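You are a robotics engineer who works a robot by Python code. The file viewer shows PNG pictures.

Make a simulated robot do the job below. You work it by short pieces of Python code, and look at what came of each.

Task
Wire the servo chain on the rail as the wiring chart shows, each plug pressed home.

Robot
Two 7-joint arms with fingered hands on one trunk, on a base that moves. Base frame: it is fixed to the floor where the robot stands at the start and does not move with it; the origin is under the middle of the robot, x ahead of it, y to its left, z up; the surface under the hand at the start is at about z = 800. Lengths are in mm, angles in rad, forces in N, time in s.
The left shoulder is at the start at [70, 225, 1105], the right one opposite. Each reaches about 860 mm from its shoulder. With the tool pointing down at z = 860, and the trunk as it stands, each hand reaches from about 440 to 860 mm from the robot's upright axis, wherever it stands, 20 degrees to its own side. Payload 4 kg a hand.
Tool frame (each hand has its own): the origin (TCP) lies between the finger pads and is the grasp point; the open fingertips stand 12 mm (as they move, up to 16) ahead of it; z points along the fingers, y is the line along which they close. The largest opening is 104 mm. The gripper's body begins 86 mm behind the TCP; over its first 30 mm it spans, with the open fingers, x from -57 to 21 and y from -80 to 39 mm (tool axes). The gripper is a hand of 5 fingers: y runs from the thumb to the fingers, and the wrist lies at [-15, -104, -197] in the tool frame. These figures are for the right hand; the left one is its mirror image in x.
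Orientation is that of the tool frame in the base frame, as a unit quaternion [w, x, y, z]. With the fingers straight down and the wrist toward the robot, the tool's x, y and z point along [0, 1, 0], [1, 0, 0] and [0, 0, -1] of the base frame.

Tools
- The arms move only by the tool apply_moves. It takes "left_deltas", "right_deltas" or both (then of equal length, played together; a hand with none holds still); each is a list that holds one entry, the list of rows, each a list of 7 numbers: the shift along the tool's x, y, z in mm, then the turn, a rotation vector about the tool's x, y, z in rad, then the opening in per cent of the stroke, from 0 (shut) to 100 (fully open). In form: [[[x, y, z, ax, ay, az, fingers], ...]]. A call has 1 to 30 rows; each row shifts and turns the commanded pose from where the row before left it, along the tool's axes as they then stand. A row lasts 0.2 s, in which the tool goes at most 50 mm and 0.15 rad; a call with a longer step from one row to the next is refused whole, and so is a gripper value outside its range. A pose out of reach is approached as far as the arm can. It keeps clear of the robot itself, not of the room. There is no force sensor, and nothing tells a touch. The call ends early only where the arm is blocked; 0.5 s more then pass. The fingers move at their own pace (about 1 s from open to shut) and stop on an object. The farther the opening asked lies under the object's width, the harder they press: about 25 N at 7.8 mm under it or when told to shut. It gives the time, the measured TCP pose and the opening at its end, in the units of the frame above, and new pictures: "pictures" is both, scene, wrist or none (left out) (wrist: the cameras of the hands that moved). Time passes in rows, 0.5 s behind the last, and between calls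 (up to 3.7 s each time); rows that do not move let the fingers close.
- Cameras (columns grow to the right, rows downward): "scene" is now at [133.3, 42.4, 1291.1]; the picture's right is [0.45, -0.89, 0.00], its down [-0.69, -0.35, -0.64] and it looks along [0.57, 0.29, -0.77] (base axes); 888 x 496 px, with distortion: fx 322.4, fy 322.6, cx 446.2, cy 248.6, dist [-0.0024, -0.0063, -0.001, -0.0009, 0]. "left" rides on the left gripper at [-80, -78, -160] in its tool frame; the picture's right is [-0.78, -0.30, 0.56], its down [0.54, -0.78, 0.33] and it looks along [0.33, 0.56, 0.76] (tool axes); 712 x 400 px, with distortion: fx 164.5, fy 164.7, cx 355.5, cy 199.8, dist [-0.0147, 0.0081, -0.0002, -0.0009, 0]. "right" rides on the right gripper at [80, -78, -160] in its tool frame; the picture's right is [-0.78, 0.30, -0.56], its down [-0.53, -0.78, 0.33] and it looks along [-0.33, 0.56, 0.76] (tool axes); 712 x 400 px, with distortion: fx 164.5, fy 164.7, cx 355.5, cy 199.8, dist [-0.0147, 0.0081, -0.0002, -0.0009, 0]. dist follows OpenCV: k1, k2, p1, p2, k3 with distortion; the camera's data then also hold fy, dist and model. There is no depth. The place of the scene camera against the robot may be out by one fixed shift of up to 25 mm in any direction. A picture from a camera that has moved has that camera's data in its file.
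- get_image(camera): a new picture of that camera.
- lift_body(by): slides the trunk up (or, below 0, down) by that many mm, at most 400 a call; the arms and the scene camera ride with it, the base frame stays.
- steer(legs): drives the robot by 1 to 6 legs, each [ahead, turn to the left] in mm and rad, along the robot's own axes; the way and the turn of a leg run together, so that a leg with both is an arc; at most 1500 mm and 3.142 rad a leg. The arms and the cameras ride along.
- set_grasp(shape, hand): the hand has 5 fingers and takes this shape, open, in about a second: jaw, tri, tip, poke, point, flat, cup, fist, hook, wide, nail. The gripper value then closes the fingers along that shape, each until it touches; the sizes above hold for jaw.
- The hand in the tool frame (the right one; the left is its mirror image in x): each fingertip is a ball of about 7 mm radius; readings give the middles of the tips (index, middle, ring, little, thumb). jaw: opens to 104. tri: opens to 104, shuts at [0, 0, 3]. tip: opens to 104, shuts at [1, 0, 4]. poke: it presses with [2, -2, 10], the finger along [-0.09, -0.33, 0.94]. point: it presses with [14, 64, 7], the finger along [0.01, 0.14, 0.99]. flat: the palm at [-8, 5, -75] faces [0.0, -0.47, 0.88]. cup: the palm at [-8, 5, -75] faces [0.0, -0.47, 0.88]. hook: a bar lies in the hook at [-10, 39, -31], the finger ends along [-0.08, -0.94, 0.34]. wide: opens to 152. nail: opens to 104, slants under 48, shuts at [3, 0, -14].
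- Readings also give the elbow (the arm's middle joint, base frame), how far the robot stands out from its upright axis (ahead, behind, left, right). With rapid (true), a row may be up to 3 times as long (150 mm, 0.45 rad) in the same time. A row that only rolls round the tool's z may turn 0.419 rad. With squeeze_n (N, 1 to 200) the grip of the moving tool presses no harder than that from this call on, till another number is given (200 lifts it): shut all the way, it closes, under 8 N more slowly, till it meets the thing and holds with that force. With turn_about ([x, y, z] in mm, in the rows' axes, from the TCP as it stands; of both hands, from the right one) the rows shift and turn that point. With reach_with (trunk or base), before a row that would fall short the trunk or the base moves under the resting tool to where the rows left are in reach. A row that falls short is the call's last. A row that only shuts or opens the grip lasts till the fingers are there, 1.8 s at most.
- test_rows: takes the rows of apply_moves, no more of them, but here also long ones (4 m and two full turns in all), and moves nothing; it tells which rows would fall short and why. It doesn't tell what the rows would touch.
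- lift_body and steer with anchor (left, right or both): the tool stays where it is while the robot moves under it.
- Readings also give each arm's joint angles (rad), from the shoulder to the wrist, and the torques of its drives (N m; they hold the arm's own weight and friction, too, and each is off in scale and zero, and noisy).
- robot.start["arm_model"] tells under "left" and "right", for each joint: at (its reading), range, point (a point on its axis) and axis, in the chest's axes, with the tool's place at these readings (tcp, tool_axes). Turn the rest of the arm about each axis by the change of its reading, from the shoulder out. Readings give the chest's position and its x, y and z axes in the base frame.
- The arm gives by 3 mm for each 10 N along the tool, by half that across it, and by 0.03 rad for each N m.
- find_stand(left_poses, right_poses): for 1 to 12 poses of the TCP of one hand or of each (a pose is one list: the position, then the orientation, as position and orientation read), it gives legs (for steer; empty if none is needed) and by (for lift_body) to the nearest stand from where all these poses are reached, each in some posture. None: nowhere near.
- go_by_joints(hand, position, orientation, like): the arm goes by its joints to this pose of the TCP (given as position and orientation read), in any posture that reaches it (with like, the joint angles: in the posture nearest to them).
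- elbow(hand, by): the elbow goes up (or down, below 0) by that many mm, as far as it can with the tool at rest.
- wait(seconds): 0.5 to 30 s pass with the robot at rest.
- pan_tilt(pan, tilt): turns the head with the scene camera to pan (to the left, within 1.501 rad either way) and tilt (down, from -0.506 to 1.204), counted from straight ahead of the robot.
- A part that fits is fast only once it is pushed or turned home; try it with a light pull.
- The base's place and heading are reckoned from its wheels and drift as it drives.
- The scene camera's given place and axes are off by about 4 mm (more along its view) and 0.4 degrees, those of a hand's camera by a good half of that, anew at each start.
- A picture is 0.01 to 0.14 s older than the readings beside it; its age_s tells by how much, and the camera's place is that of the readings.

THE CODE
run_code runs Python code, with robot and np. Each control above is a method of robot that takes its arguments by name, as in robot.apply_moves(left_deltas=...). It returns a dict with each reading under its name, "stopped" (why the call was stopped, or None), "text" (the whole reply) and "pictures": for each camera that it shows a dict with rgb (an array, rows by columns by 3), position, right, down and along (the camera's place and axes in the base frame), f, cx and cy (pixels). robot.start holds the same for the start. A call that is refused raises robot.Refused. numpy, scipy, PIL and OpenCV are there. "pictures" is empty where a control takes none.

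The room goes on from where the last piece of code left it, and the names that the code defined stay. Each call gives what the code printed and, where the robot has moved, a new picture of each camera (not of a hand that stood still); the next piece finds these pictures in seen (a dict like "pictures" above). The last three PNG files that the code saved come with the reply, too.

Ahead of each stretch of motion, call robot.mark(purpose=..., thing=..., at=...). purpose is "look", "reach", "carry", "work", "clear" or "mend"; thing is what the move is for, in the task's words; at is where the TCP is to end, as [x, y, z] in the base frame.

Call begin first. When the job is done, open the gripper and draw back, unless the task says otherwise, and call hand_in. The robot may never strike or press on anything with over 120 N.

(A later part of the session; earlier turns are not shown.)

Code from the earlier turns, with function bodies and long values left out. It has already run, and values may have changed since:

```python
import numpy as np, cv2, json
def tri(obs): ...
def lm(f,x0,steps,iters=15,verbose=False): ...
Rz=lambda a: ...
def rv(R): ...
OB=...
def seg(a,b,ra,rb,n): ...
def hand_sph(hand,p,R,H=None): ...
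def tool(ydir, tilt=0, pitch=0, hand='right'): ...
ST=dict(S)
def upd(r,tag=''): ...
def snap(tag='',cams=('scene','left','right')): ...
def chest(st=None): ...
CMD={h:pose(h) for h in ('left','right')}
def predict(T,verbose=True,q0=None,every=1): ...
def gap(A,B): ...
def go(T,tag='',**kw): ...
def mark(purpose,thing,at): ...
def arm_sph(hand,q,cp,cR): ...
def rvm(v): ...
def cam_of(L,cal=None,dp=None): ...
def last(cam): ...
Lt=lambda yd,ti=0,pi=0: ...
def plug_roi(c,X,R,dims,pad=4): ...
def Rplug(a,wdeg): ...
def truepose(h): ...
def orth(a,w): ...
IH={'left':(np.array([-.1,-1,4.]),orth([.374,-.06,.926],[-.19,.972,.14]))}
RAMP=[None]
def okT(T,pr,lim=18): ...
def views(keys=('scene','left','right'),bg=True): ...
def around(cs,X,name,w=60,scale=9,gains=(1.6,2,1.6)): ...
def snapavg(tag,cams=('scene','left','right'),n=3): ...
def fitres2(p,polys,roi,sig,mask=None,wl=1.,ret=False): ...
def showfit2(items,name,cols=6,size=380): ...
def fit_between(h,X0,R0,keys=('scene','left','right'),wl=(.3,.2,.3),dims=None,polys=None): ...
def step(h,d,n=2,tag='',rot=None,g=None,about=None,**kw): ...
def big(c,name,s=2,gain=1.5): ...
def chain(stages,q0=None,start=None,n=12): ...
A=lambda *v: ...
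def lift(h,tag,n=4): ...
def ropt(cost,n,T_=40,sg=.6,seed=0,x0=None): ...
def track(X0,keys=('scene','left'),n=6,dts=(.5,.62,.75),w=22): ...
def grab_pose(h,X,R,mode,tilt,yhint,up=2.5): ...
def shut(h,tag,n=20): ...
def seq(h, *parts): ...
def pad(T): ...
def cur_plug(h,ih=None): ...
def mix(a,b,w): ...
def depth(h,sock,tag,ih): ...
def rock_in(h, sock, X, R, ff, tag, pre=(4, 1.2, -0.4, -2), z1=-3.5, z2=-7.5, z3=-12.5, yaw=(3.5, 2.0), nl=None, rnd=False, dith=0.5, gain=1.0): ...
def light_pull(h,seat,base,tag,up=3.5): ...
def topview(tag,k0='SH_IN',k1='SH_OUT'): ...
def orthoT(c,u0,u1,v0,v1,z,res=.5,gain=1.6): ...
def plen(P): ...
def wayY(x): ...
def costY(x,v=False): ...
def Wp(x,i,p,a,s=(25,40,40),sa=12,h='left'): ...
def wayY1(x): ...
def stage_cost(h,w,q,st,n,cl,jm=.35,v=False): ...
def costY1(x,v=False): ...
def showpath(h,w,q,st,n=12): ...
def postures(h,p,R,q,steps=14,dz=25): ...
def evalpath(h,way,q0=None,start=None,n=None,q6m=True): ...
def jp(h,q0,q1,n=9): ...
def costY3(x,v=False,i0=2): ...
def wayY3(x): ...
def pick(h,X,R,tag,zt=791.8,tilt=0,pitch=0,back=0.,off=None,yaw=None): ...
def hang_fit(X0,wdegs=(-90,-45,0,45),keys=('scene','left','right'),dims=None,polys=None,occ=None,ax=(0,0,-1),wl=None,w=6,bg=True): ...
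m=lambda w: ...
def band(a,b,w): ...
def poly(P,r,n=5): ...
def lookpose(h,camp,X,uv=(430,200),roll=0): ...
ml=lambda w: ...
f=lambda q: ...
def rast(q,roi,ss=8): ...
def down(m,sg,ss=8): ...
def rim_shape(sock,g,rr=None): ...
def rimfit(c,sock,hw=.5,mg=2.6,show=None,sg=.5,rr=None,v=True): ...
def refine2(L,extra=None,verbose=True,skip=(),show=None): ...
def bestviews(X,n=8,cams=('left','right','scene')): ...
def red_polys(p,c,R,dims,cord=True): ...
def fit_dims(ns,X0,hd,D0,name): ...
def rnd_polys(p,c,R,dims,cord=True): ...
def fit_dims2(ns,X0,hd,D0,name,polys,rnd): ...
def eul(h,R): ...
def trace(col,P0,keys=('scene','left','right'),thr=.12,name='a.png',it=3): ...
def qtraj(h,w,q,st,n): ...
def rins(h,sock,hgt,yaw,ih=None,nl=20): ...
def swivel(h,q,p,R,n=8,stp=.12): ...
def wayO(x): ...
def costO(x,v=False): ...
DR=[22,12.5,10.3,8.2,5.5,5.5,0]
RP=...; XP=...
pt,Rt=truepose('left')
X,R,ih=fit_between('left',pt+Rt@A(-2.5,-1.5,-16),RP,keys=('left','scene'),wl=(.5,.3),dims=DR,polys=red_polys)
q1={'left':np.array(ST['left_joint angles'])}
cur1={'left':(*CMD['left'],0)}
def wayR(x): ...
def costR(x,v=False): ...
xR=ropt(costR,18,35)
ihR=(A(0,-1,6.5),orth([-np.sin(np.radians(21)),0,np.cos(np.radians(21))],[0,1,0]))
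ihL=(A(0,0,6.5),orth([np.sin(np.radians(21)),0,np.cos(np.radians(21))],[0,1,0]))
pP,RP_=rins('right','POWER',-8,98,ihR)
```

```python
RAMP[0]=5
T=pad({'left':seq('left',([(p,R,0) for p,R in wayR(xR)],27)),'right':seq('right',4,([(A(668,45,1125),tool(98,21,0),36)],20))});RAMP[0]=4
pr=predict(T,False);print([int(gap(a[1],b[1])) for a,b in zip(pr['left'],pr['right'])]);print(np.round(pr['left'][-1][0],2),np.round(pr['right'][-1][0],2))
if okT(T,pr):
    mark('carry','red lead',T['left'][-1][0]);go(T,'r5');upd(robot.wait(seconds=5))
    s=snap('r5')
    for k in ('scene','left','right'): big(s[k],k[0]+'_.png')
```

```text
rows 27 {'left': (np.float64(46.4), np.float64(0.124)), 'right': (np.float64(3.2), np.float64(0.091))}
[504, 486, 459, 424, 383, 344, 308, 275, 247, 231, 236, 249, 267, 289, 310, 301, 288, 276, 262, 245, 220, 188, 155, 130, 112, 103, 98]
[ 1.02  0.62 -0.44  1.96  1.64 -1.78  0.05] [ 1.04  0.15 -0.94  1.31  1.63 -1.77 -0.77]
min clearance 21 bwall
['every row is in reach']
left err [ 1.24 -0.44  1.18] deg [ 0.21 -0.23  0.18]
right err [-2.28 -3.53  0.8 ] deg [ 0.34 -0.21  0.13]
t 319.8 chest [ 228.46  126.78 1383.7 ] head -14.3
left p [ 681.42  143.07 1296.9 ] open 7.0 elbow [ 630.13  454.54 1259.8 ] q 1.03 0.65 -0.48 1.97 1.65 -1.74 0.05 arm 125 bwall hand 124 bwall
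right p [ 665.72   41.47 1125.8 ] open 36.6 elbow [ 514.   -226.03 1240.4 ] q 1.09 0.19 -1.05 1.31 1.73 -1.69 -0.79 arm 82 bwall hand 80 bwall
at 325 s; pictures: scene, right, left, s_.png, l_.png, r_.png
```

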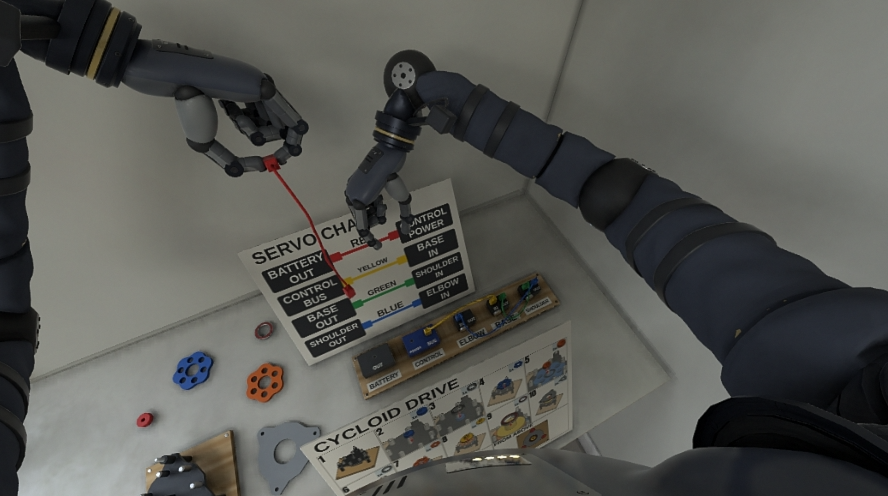

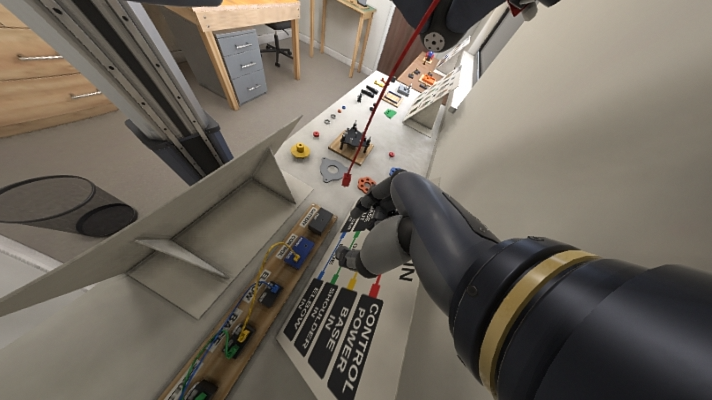

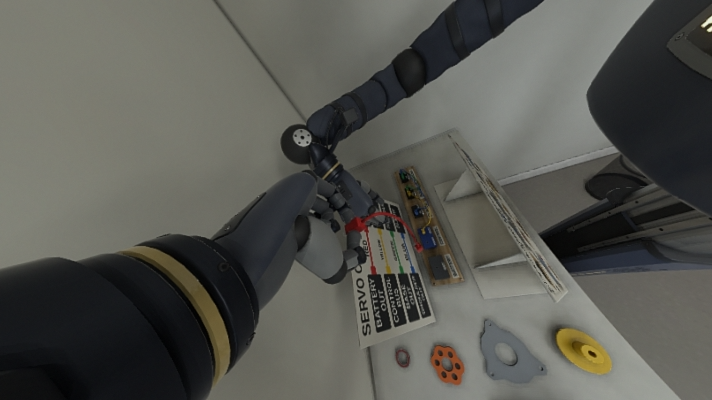

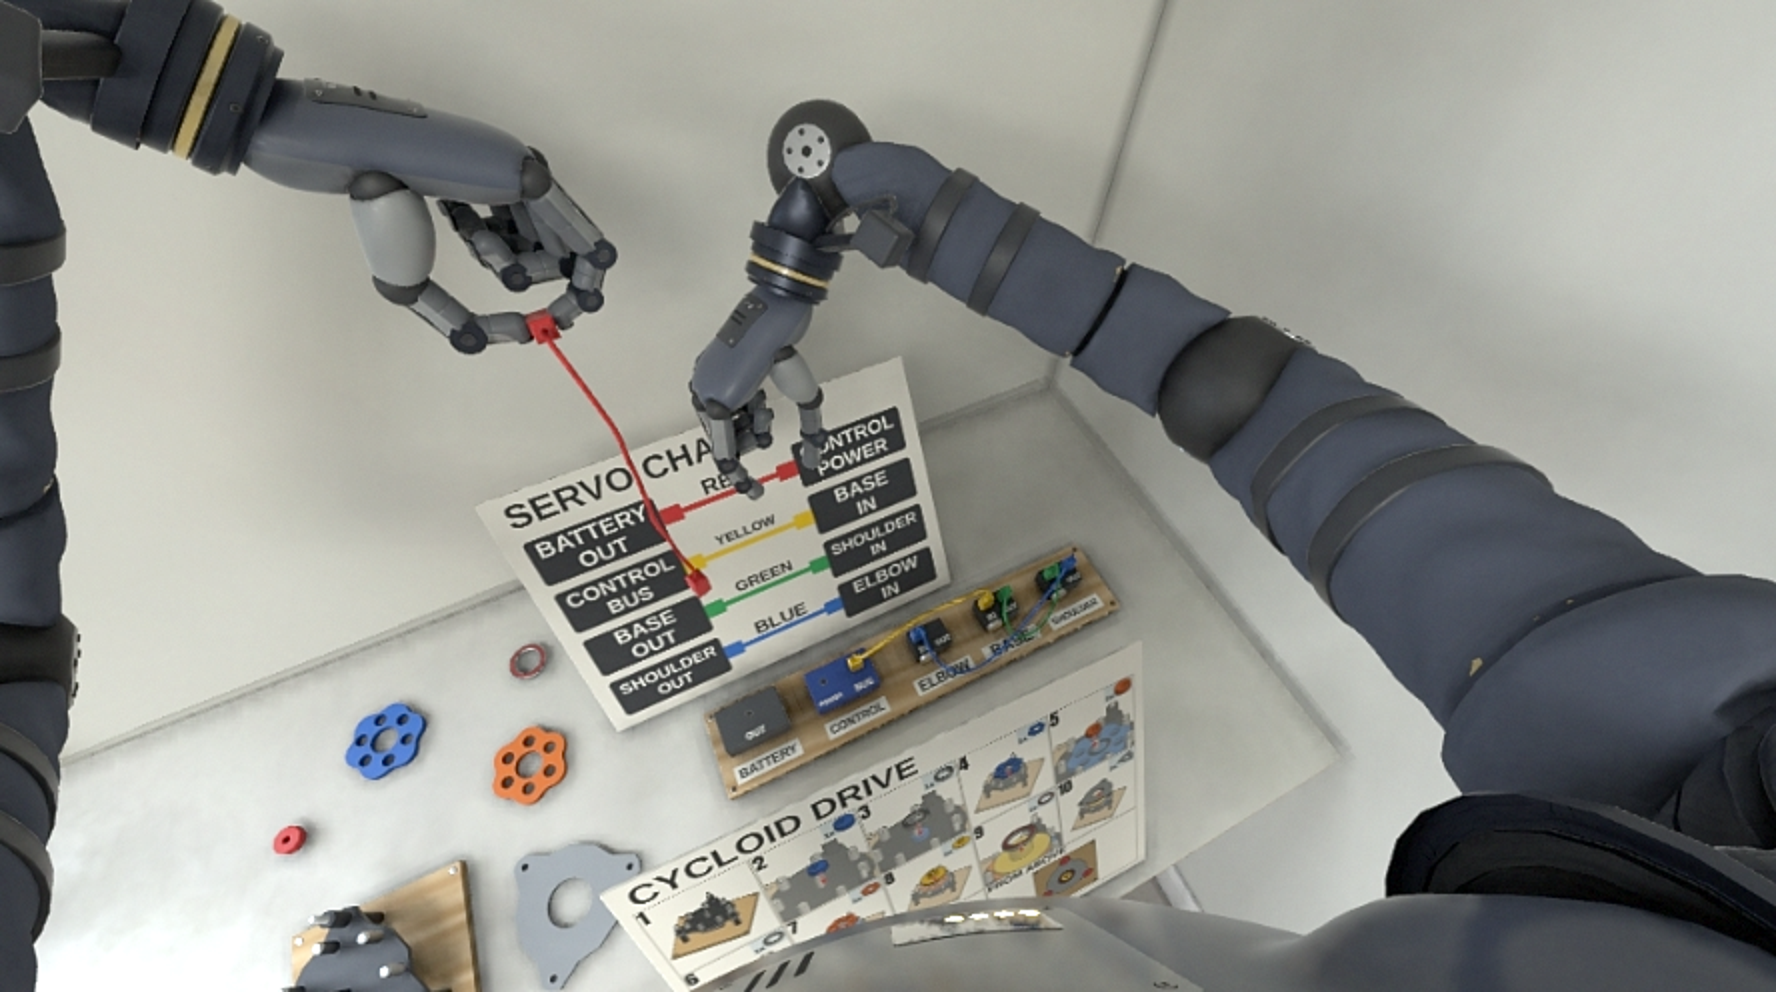

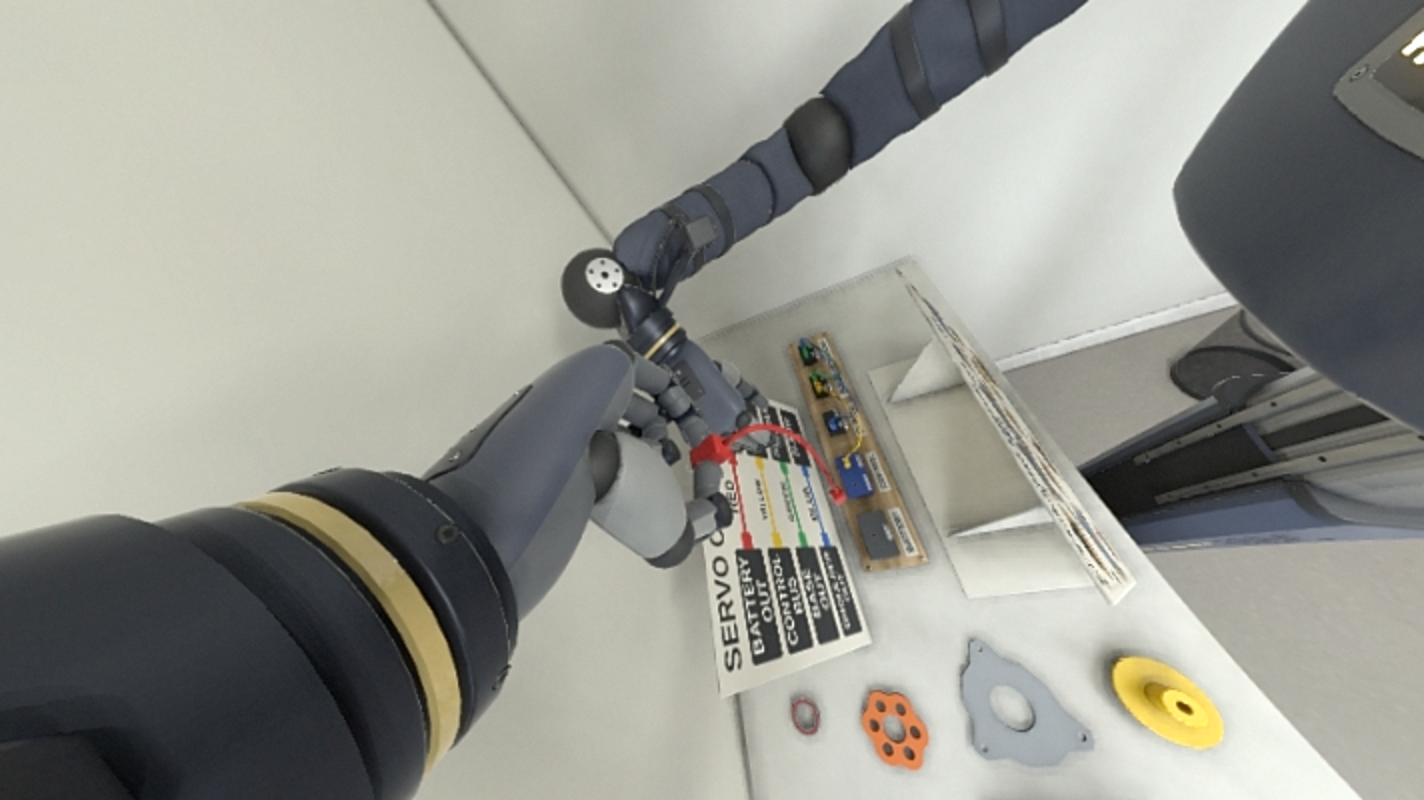

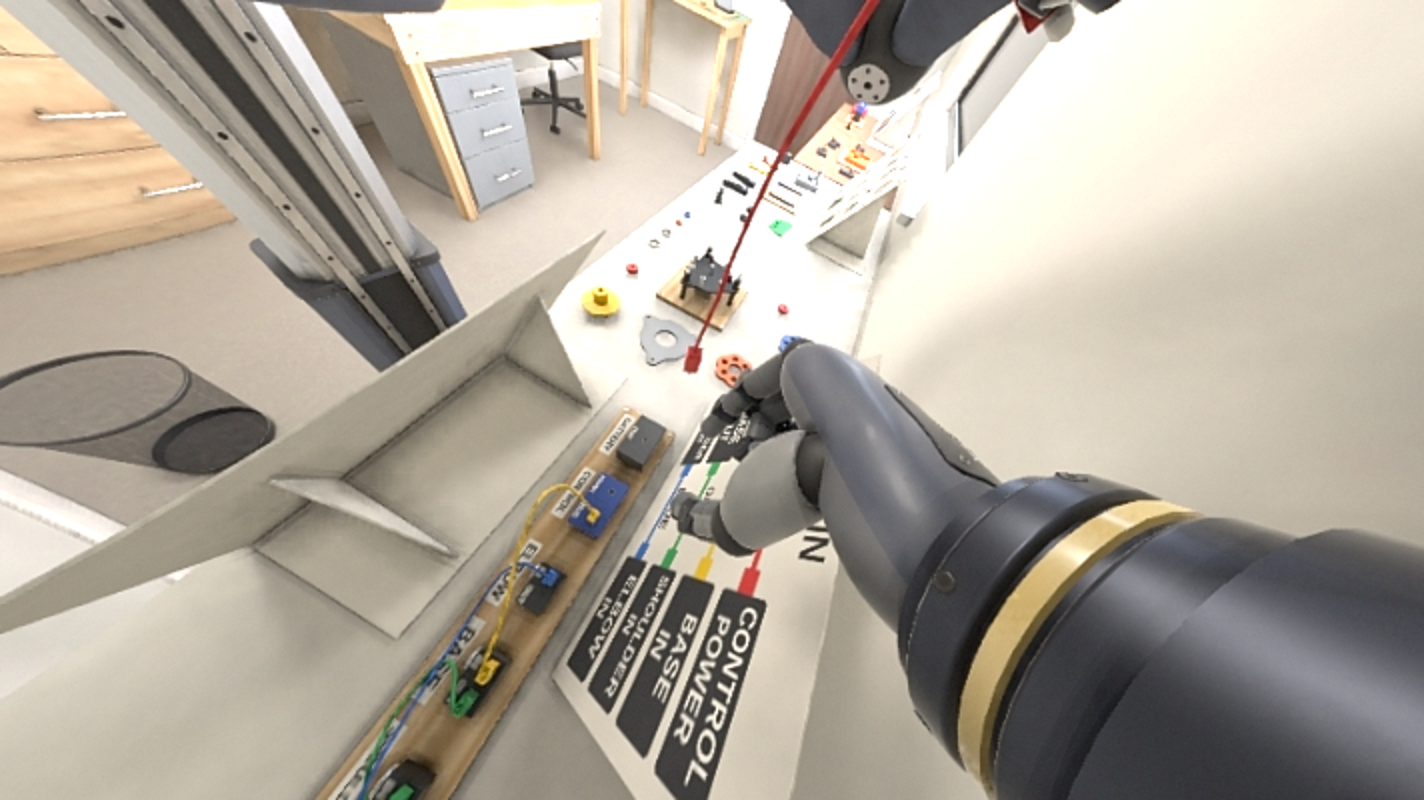

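```python
cs=views(bg=False);X0,e=tri([(cs[0],A(349,291)),(cs[1],A(418.5,246.5)),(cs[2],A(346,180))]);print(X0,e)
o=track(X0,('scene','right'),3,w=12)
snapavg('r5b');XB,RBp=hang_fit(o.mean(0),(-80,-35,10,55),dims=DR,polys=red_polys,w=5)
```

```text
[ 619.04  133.47 1088.51] [0.68 1.12 0.92]
325.8 [ 619.46  134.21 1090.28] [0.11 0.11]
326.4 [ 619.45  134.22 1090.36] [0.1 0.1]
327.2 [ 619.47  134.2  1090.27] [0.1 0.1]
mean [ 619.46  134.21 1090.31] ptp [0.03 0.01 0.09]
tri [ 619.    134.04 1093.17] [0.56 0.69 0.49]
plug [618.76, 134.71, 1089.99] axis [0.102, -0.051, -0.993] width [0.168, -0.983, 0.068] sd [0.07, 0.08, 0.18] [0.8, 0.5, 0.5] rms 4.06
   start -80 cost 44791 width deg -80.3
plug [618.74, 134.92, 1089.57] axis [0.015, -0.019, -1.0] width [0.456, -0.89, 0.023] sd [0.08, 0.08, 0.19] [0.8, 0.5, 0.5] rms 3.97
   start -35 cost 43440 width deg -62.9
plug [618.84, 134.65, 1089.83] axis [0.018, 0.055, -0.998] width [0.9, 0.434, 0.04] sd [0.08, 0.07, 0.17] [0.9, 0.5, 0.5] rms 3.93
   start 10 cost 41428 width deg 25.8
plug [618.81, 134.67, 1089.58] axis [0.023, 0.048, -0.999] width [0.894, 0.446, 0.042] sd [0.08, 0.07, 0.17] [0.8, 0.4, 0.5] rms 3.92
   start 55 cost 41388 width deg 26.5
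at 327 s; pictures: scene, a.png
```

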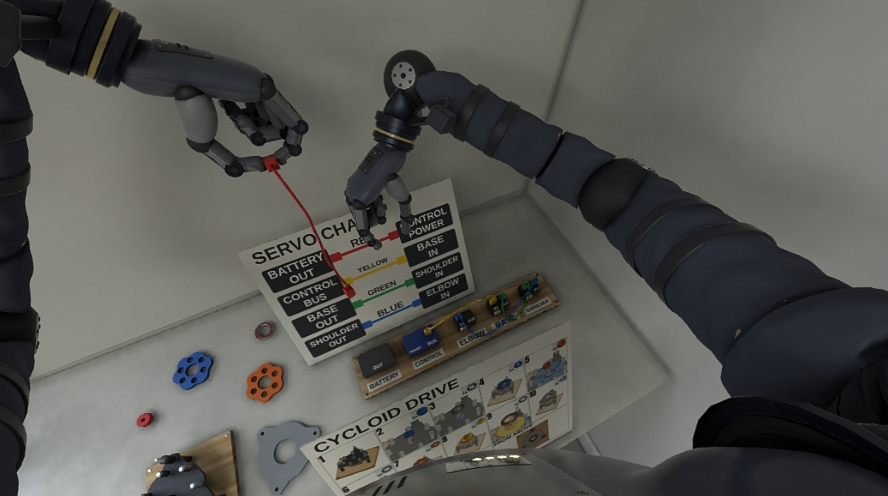

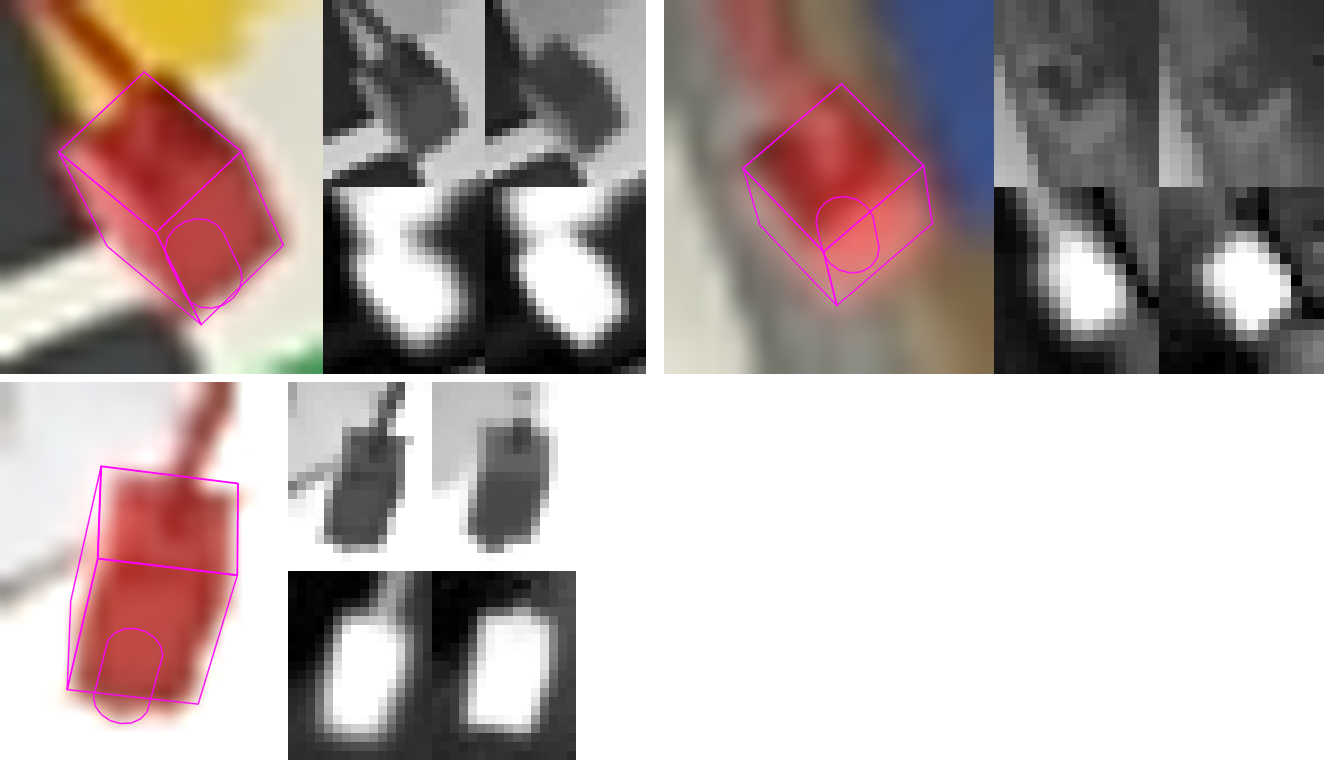

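```python
cs=views()
for wd in (26,116):
    X0,R0,D=XB.copy(),Rplug((0,0,-1),wd),list(DR);D[1]=D[2]=11.4
    rois=[plug_roi(c,XB,R0,[22,13,13,8,5,5,0],3) for c in cs]
    mk=lambda x:(X0+x[:3],R0@rvm(x[3:6]),[22+x[8],11.4+x[6],11.4+x[7],8.2,5.5,5.5,0])
    f=lambda x:np.concatenate([fitres2(c,red_polys(c,*mk(x)),rois[i],.55,None,.25) for i,c in enumerate(cs)]+[x[4:6]*50])
    x,sd,rms=lm(f,np.zeros(9),np.r_[.3,.3,.3,.04,.03,.03,.3,.3,.3],20);X,R,D=mk(x)
    print(X,'axis',R[:,0],'wdeg %.1f'%np.degrees(np.arctan2(R[1,1],R[0,1])),np.round(D,2),rms)
showfit2([(c,red_polys(c,X,R,D),rois[i],.55,np.ones(rois[i][:1:-1],bool)) for i,c in enumerate(cs)],'a.png')
pt,Rt=truepose('left');around(cs,pt+Rt@IH['left'][0],'b.png',w=30,scale=20)
```

```text
[ 618.97  134.74 1089.25] axis [ 0.03  0.03 -1.  ] wdeg 21.5 [21.27 12.28 11.83  8.2   5.5   5.5   0.  ] 3.8608519004189947
[ 618.94  134.71 1089.46] axis [ 0.02  0.03 -1.  ] wdeg 112.8 [22.11 11.52 12.02  8.2   5.5   5.5   0.  ] 3.8654028710033583
at 327 s; pictures: a.png, b.png
```

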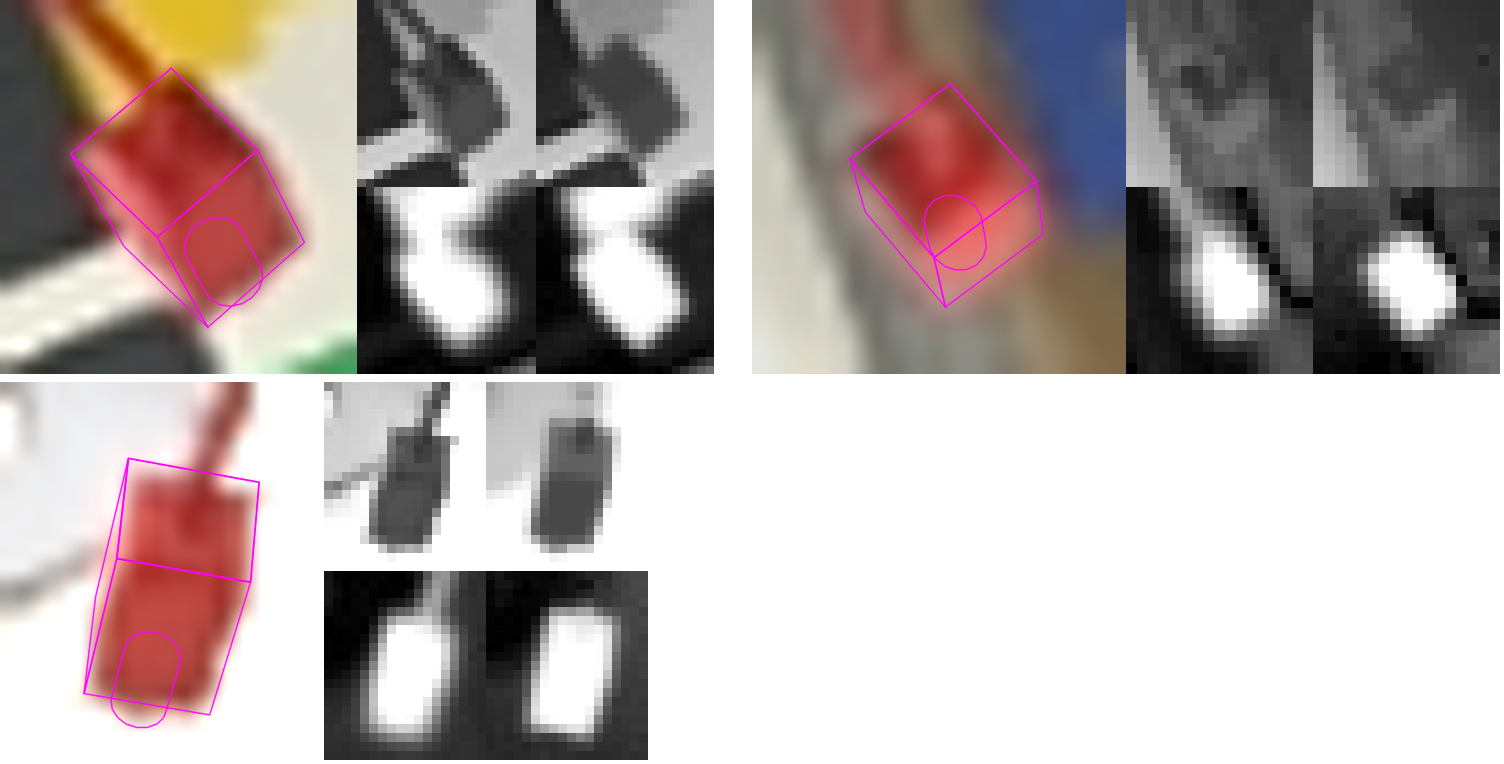

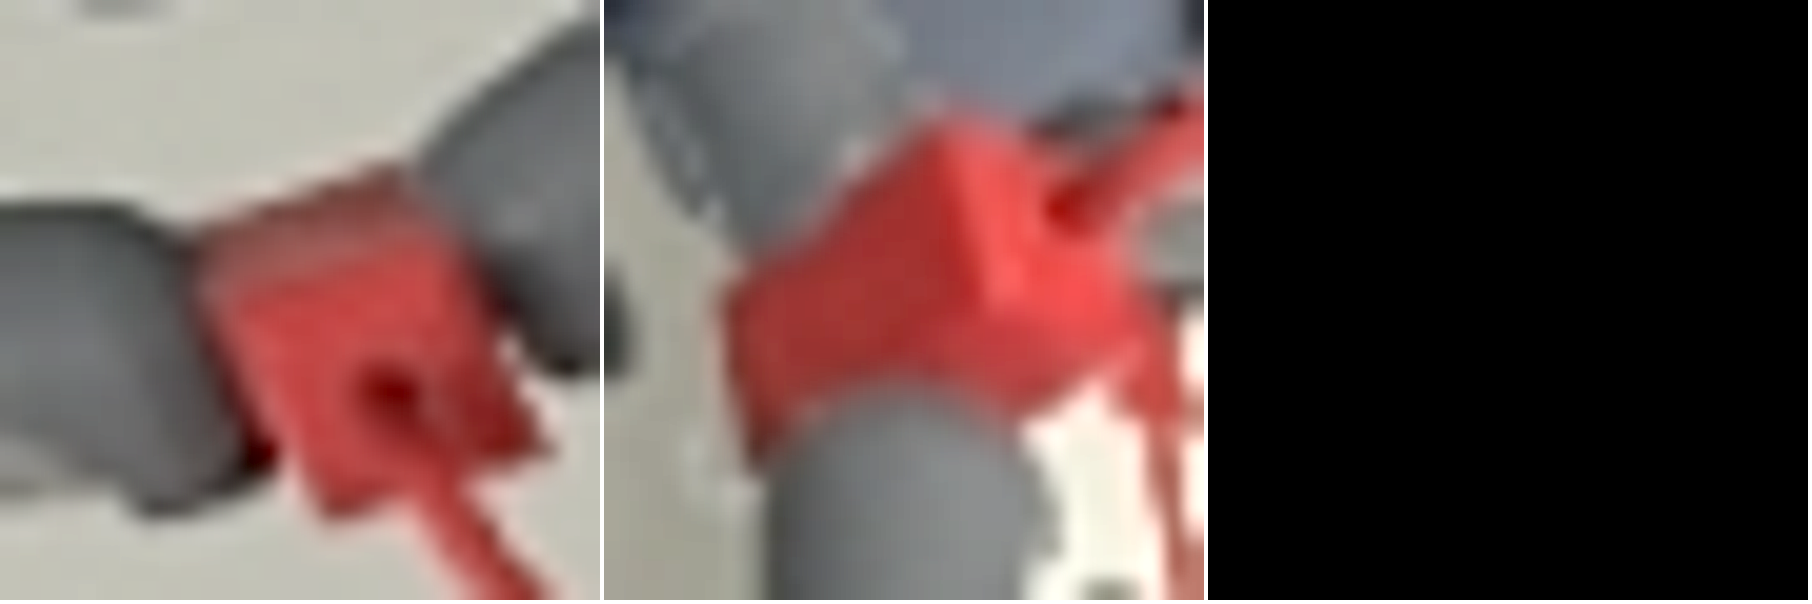

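```python
DR=[22,11.5,11.5,8.2,5.5,5.5,0];XB,RBp=X,R
pg,Rg=grab_pose('right',XB,RBp,'w',21,113,3.3);print(pg,eul('right',Rg))
off=A(-1,-2,1);pg=pg-off
T=pad({'right':seq('right',([(pg-Rg[:,2]*30-Rg[:,0]*24-Rg[:,1]*14,Rg,38),(pg-Rg[:,2]*12-Rg[:,0]*10,Rg,36),(pg,Rg,30)],11))})
pr=predict(T);cordB=seg(XB+[0,0,12],A(620,134,1270),2,2,40);ls=np.r_[hand_sph('left',*CMD['left']),arm_sph('left',ST['left_joint angles'],*chest())[6:]]
print([int(gap(sp,cordB)) for q,sp in pr['right']],[int(gap(sp,ls)) for q,sp in pr['right']],okT(T,pr))
```

```text
[ 620.07  135.74 1095.41] [113.  19.   1.]
rows 11 {'right': (np.float64(20.1), np.float64(0.048))}
r 0 [ 668.   52. 1125.] ok elb [ 518. -220. 1243.] arm 80 bwall hand 77 bwall 1.10 0.17 -1.05 1.30 1.72 -1.69 -0.78
r 1 [ 668.   64. 1125.] ok elb [ 522. -210. 1244.] arm 79 bwall hand 75 bwall 1.10 0.14 -1.06 1.28 1.72 -1.69 -0.79
r 2 [ 667.   82. 1124.] ok elb [ 528. -195. 1245.] arm 77 bwall hand 74 bwall 1.11 0.09 -1.08 1.25 1.71 -1.69 -0.81
r 3 [ 666.  102. 1123.] ok elb [ 534. -177. 1247.] arm 75 bwall hand 72 bwall 1.12 0.04 -1.10 1.21 1.71 -1.69 -0.84
r 4 [ 663.  118. 1121.] ok elb [ 538. -162. 1249.] arm 75 bwall hand 72 bwall 1.12 -0.01 -1.11 1.17 1.70 -1.70 -0.87
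r 5 [ 660.  130. 1118.] ok elb [ 540. -149. 1250.] arm 75 bwall hand 72 bwall 1.13 -0.05 -1.12 1.14 1.70 -1.71 -0.91
r 6 [ 657.  137. 1115.] ok elb [ 541. -141. 1250.] arm 77 bwall hand 74 bwall 1.12 -0.07 -1.14 1.13 1.70 -1.72 -0.94
r 7 [ 643.  142. 1108.] ok elb [ 536. -145. 1241.] arm 90 bwall hand 87 bwall 1.10 -0.06 -1.15 1.19 1.69 -1.69 -0.91
r 8 [ 631.  143. 1101.] ok elb [ 531. -151. 1233.] arm 102 bwall hand 99 bwall 1.07 -0.04 -1.16 1.25 1.68 -1.68 -0.88
r 9 [ 624.  140. 1097.] ok elb [ 528. -156. 1228.] arm 109 bwall hand 106 bwall 1.05 -0.02 -1.16 1.28 1.68 -1.67 -0.87
r 10 [ 621.  138. 1094.] ok elb [ 526. -160. 1225.] arm 112 bwall hand 109 bwall 1.05 -0.01 -1.16 1.30 1.67 -1.67 -0.86
min clearance 72 bwall
['every row is in reach']
[55, 46, 36, 30, 28, 26, 24, 17, 10, 6, 3] [93, 84, 71, 55, 43, 32, 26, 21, 19, 21, 23] True
at 327 s; pictures: scene
```

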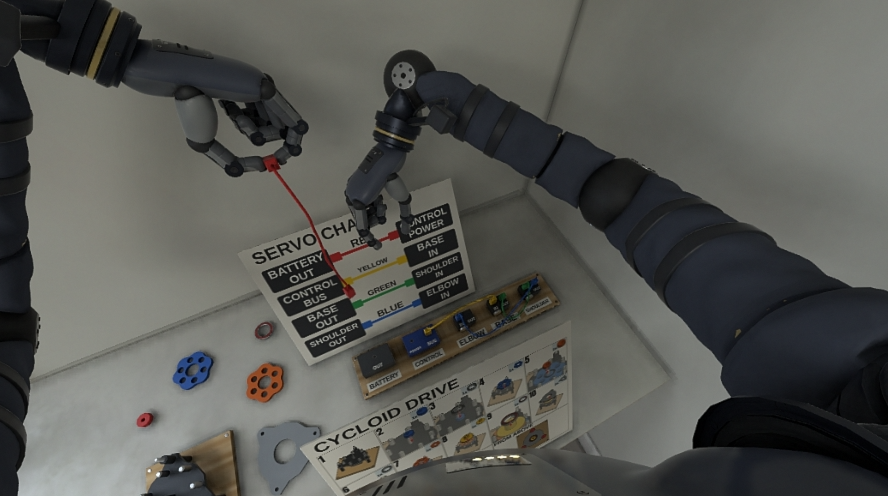

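```python
pg,Rg=grab_pose('right',XB,Rz(np.radians(-6))@RBp,'w',21,107,3.3);pg=pg-off
T=pad({'right':seq('right',([(pg-Rg[:,2]*22-Rg[:,0]*26-Rg[:,1]*16,Rg,38),(pg-Rg[:,2]*8-Rg[:,0]*12,Rg,36),(pg,Rg,30)],10))})
pr=predict(T,False)
print([int(gap(sp,cordB)) for q,sp in pr['right']],[int(gap(sp,ls)) for q,sp in pr['right']])
if okT(T,pr):
    mark('reach','hanging plug of the red lead',pg);go(T,'r6');upd(robot.wait(seconds=.5));snapavg('r6')
    cs=views(bg=False);around(cs,XB,'b.png')
    XB,RBp,ih=fit_between('right',XB,RBp,dims=DR,polys=red_polys)
```

```text
rows 10 {'right': (np.float64(19.7), np.float64(0.033))}
[55, 47, 37, 30, 27, 24, 19, 12, 7, 2] [93, 86, 74, 61, 50, 42, 34, 28, 28, 28]
min clearance 76 bwall
['every row is in reach']
right err [-1.02 -3.33  0.39] deg [ 0.12 -0.18 -0.21]
t 329.6 chest [ 228.68  127.45 1384.1 ] head -14.3
right p [ 620.15  134.29 1094.8 ] open 28.2 elbow [ 521.33 -170.49 1221.5 ] q 1.03 0.03 -1.15 1.36 1.66 -1.61 -0.78 arm 119 bwall hand 119 bwall
plug [620.23, 134.49, 1089.22] axis [0.032, 0.02, -0.999] width [-0.407, 0.913, 0.005] sd [0.08, 0.09, 0.24] [0.8, 0.4, 0.5] rms 4.37
plug in tool [-2.75, -1.61, 4.31] pinch mid [ 0.9  -0.15  3.35] pinch in plug frame [-2.21, 1.82, -2.85] axis in tool [-0.36, -0.004, 0.933] width in tool [0.116, 0.992, 0.049]
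at 330 s; pictures: scene, right, b.png, a.png
```

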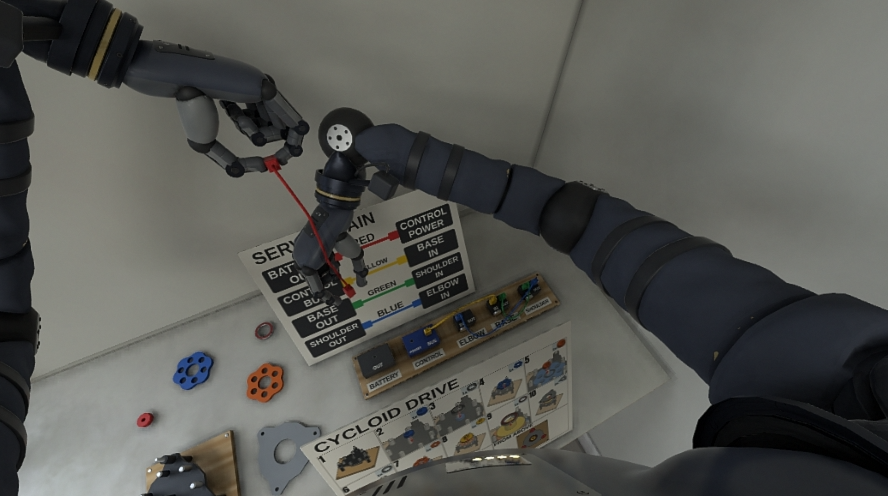

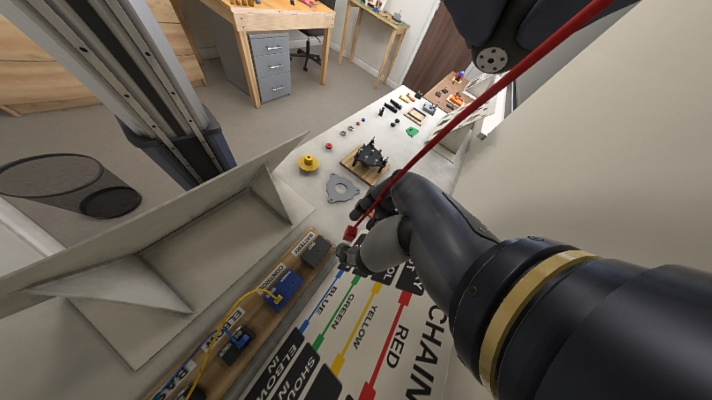

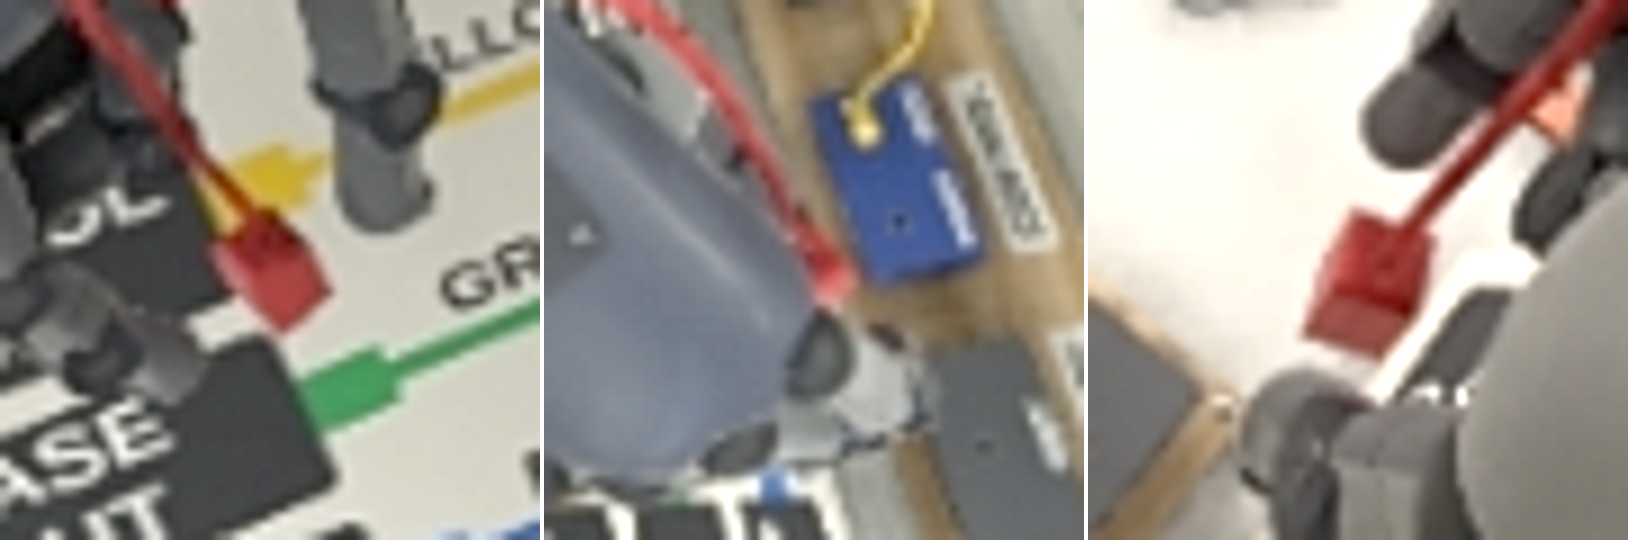

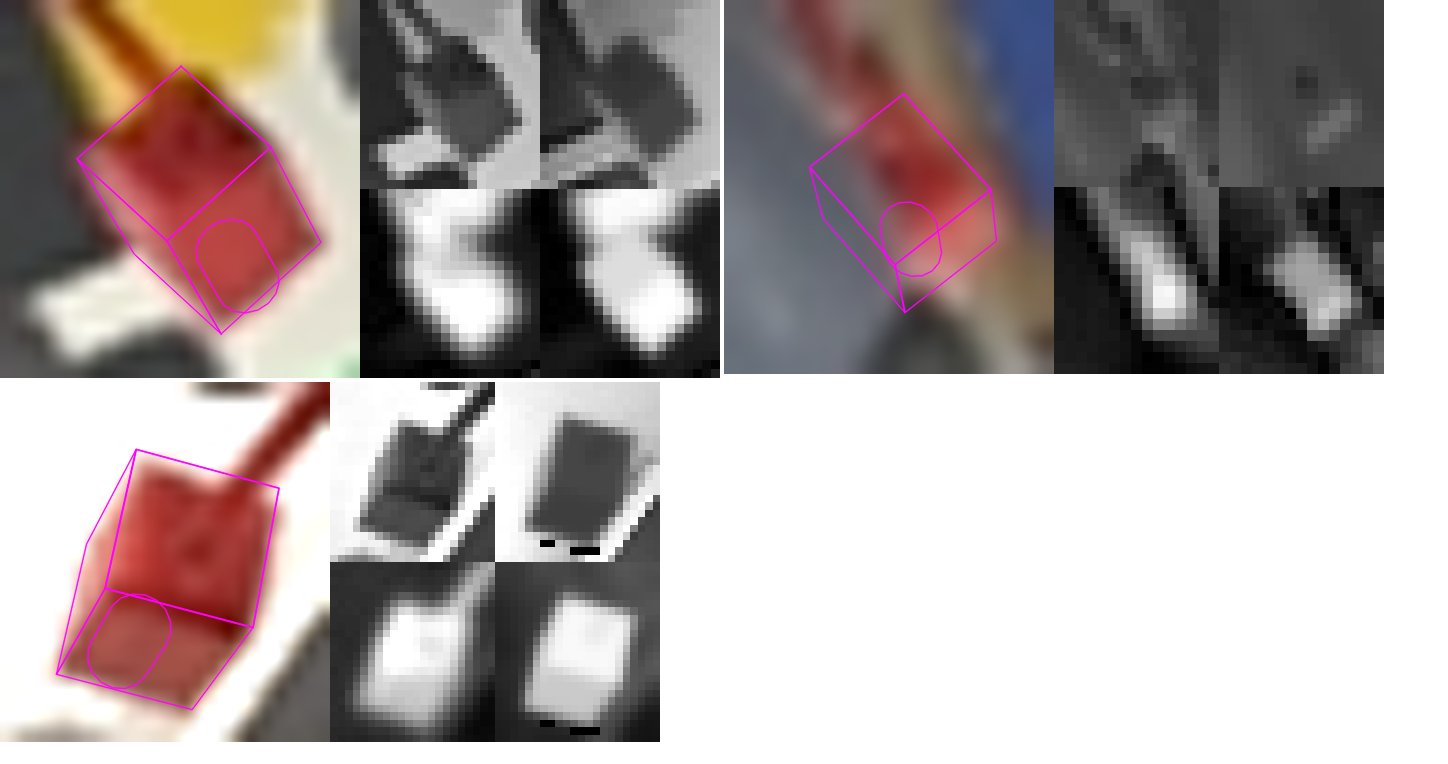

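```python
XB,RBp,ih=fit_between('right',XB,RBp,keys=('scene','right'),wl=(.3,.3),dims=DR,polys=red_polys)
pg,Rg=grab_pose('right',XB,Rz(np.radians(-4))@RBp,'w',21,107,3.3);pt,Rt=truepose('right');print(pg-pt,np.degrees(rv(Rg@Rt.T)))
if np.linalg.norm(pg-pt)<6:
    step('right',pg-pt,2,'r7',rot=rv(Rg@Rt.T));snapavg('r7',('scene','right'),2)
    XB,RBp,ih=fit_between('right',XB,RBp,keys=('scene','right'),wl=(.3,.3),dims=DR,polys=red_polys)
    pt,Rt=truepose('right');pin=(pt+Rt@A(.6,-.6,3)-XB)@RBp;print('closed pinch in plug',pin)
    if abs(pin[2])<1.3 and -5<pin[0]<-1.5:
        shut('right','r7');snapavg('r7b');cs=views(bg=False);around(cs,XB,'b.png',w=44,scale=13)
        XB,RBp,ih=fit_between('right',XB,RBp,keys=('scene','right'),wl=(.3,.3),dims=DR,polys=red_polys)
```

```text
plug [620.46, 134.65, 1088.7] axis [0.024, 0.013, -1.0] width [-0.408, 0.913, 0.002] sd [0.07, 0.08, 0.21] [0.7, 0.4, 0.4] rms 3.74
plug in tool [-3.17, -1.53, 4.72] pinch mid [ 0.9  -0.15  3.35] pinch in plug frame [-2.72, 1.77, -3.13] axis in tool [-0.351, -0.009, 0.936] width in tool [0.115, 0.992, 0.053]
[3.   0.09 0.42] [-0.83  0.15  3.24]
step right [3.   0.09 0.42] read err [-1.15 -1.4  -0.03] open 27.8 tq [14.28, -3.49, 6.54, 3.66, 0.56, 0.18, -0.15]
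plug [620.86, 134.33, 1088.03] axis [0.017, 0.039, -0.999] width [-0.387, 0.921, 0.029] sd [0.08, 0.09, 0.23] [0.8, 0.4, 0.4] rms 4.19
plug in tool [-1.26, -1.96, 6.22] pinch mid [ 0.9  -0.15  3.35] pinch in plug frame [-3.4, 1.96, -0.91] axis in tool [-0.355, 0.031, 0.934] width in tool [0.054, 0.998, -0.013]
closed pinch in plug [-3.63  1.5  -0.52]
shut 4.6 [[1.2, 7.2, 3.6], [-9.0, -2.8, -52.0], [-25.0, -6.7, -60.4], [-36.0, -8.5, -66.5], [-0.8, -11.6, 3.1]]
plug [621.34, 134.32, 1089.49] axis [-0.028, -0.004, -1.0] width [-0.462, 0.887, 0.01] sd [0.13, 0.18, 0.38] [1.8, 0.7, 1.0] rms 4.91
plug in tool [-1.6, -1.83, 4.53] pinch mid [ 0.2  -2.2   3.35] pinch in plug frame [-1.67, -0.18, -1.39] axis in tool [-0.302, 0.007, 0.953] width in tool [0.126, 0.992, 0.032]
at 332 s; pictures: scene, right, b.png, a.png
```

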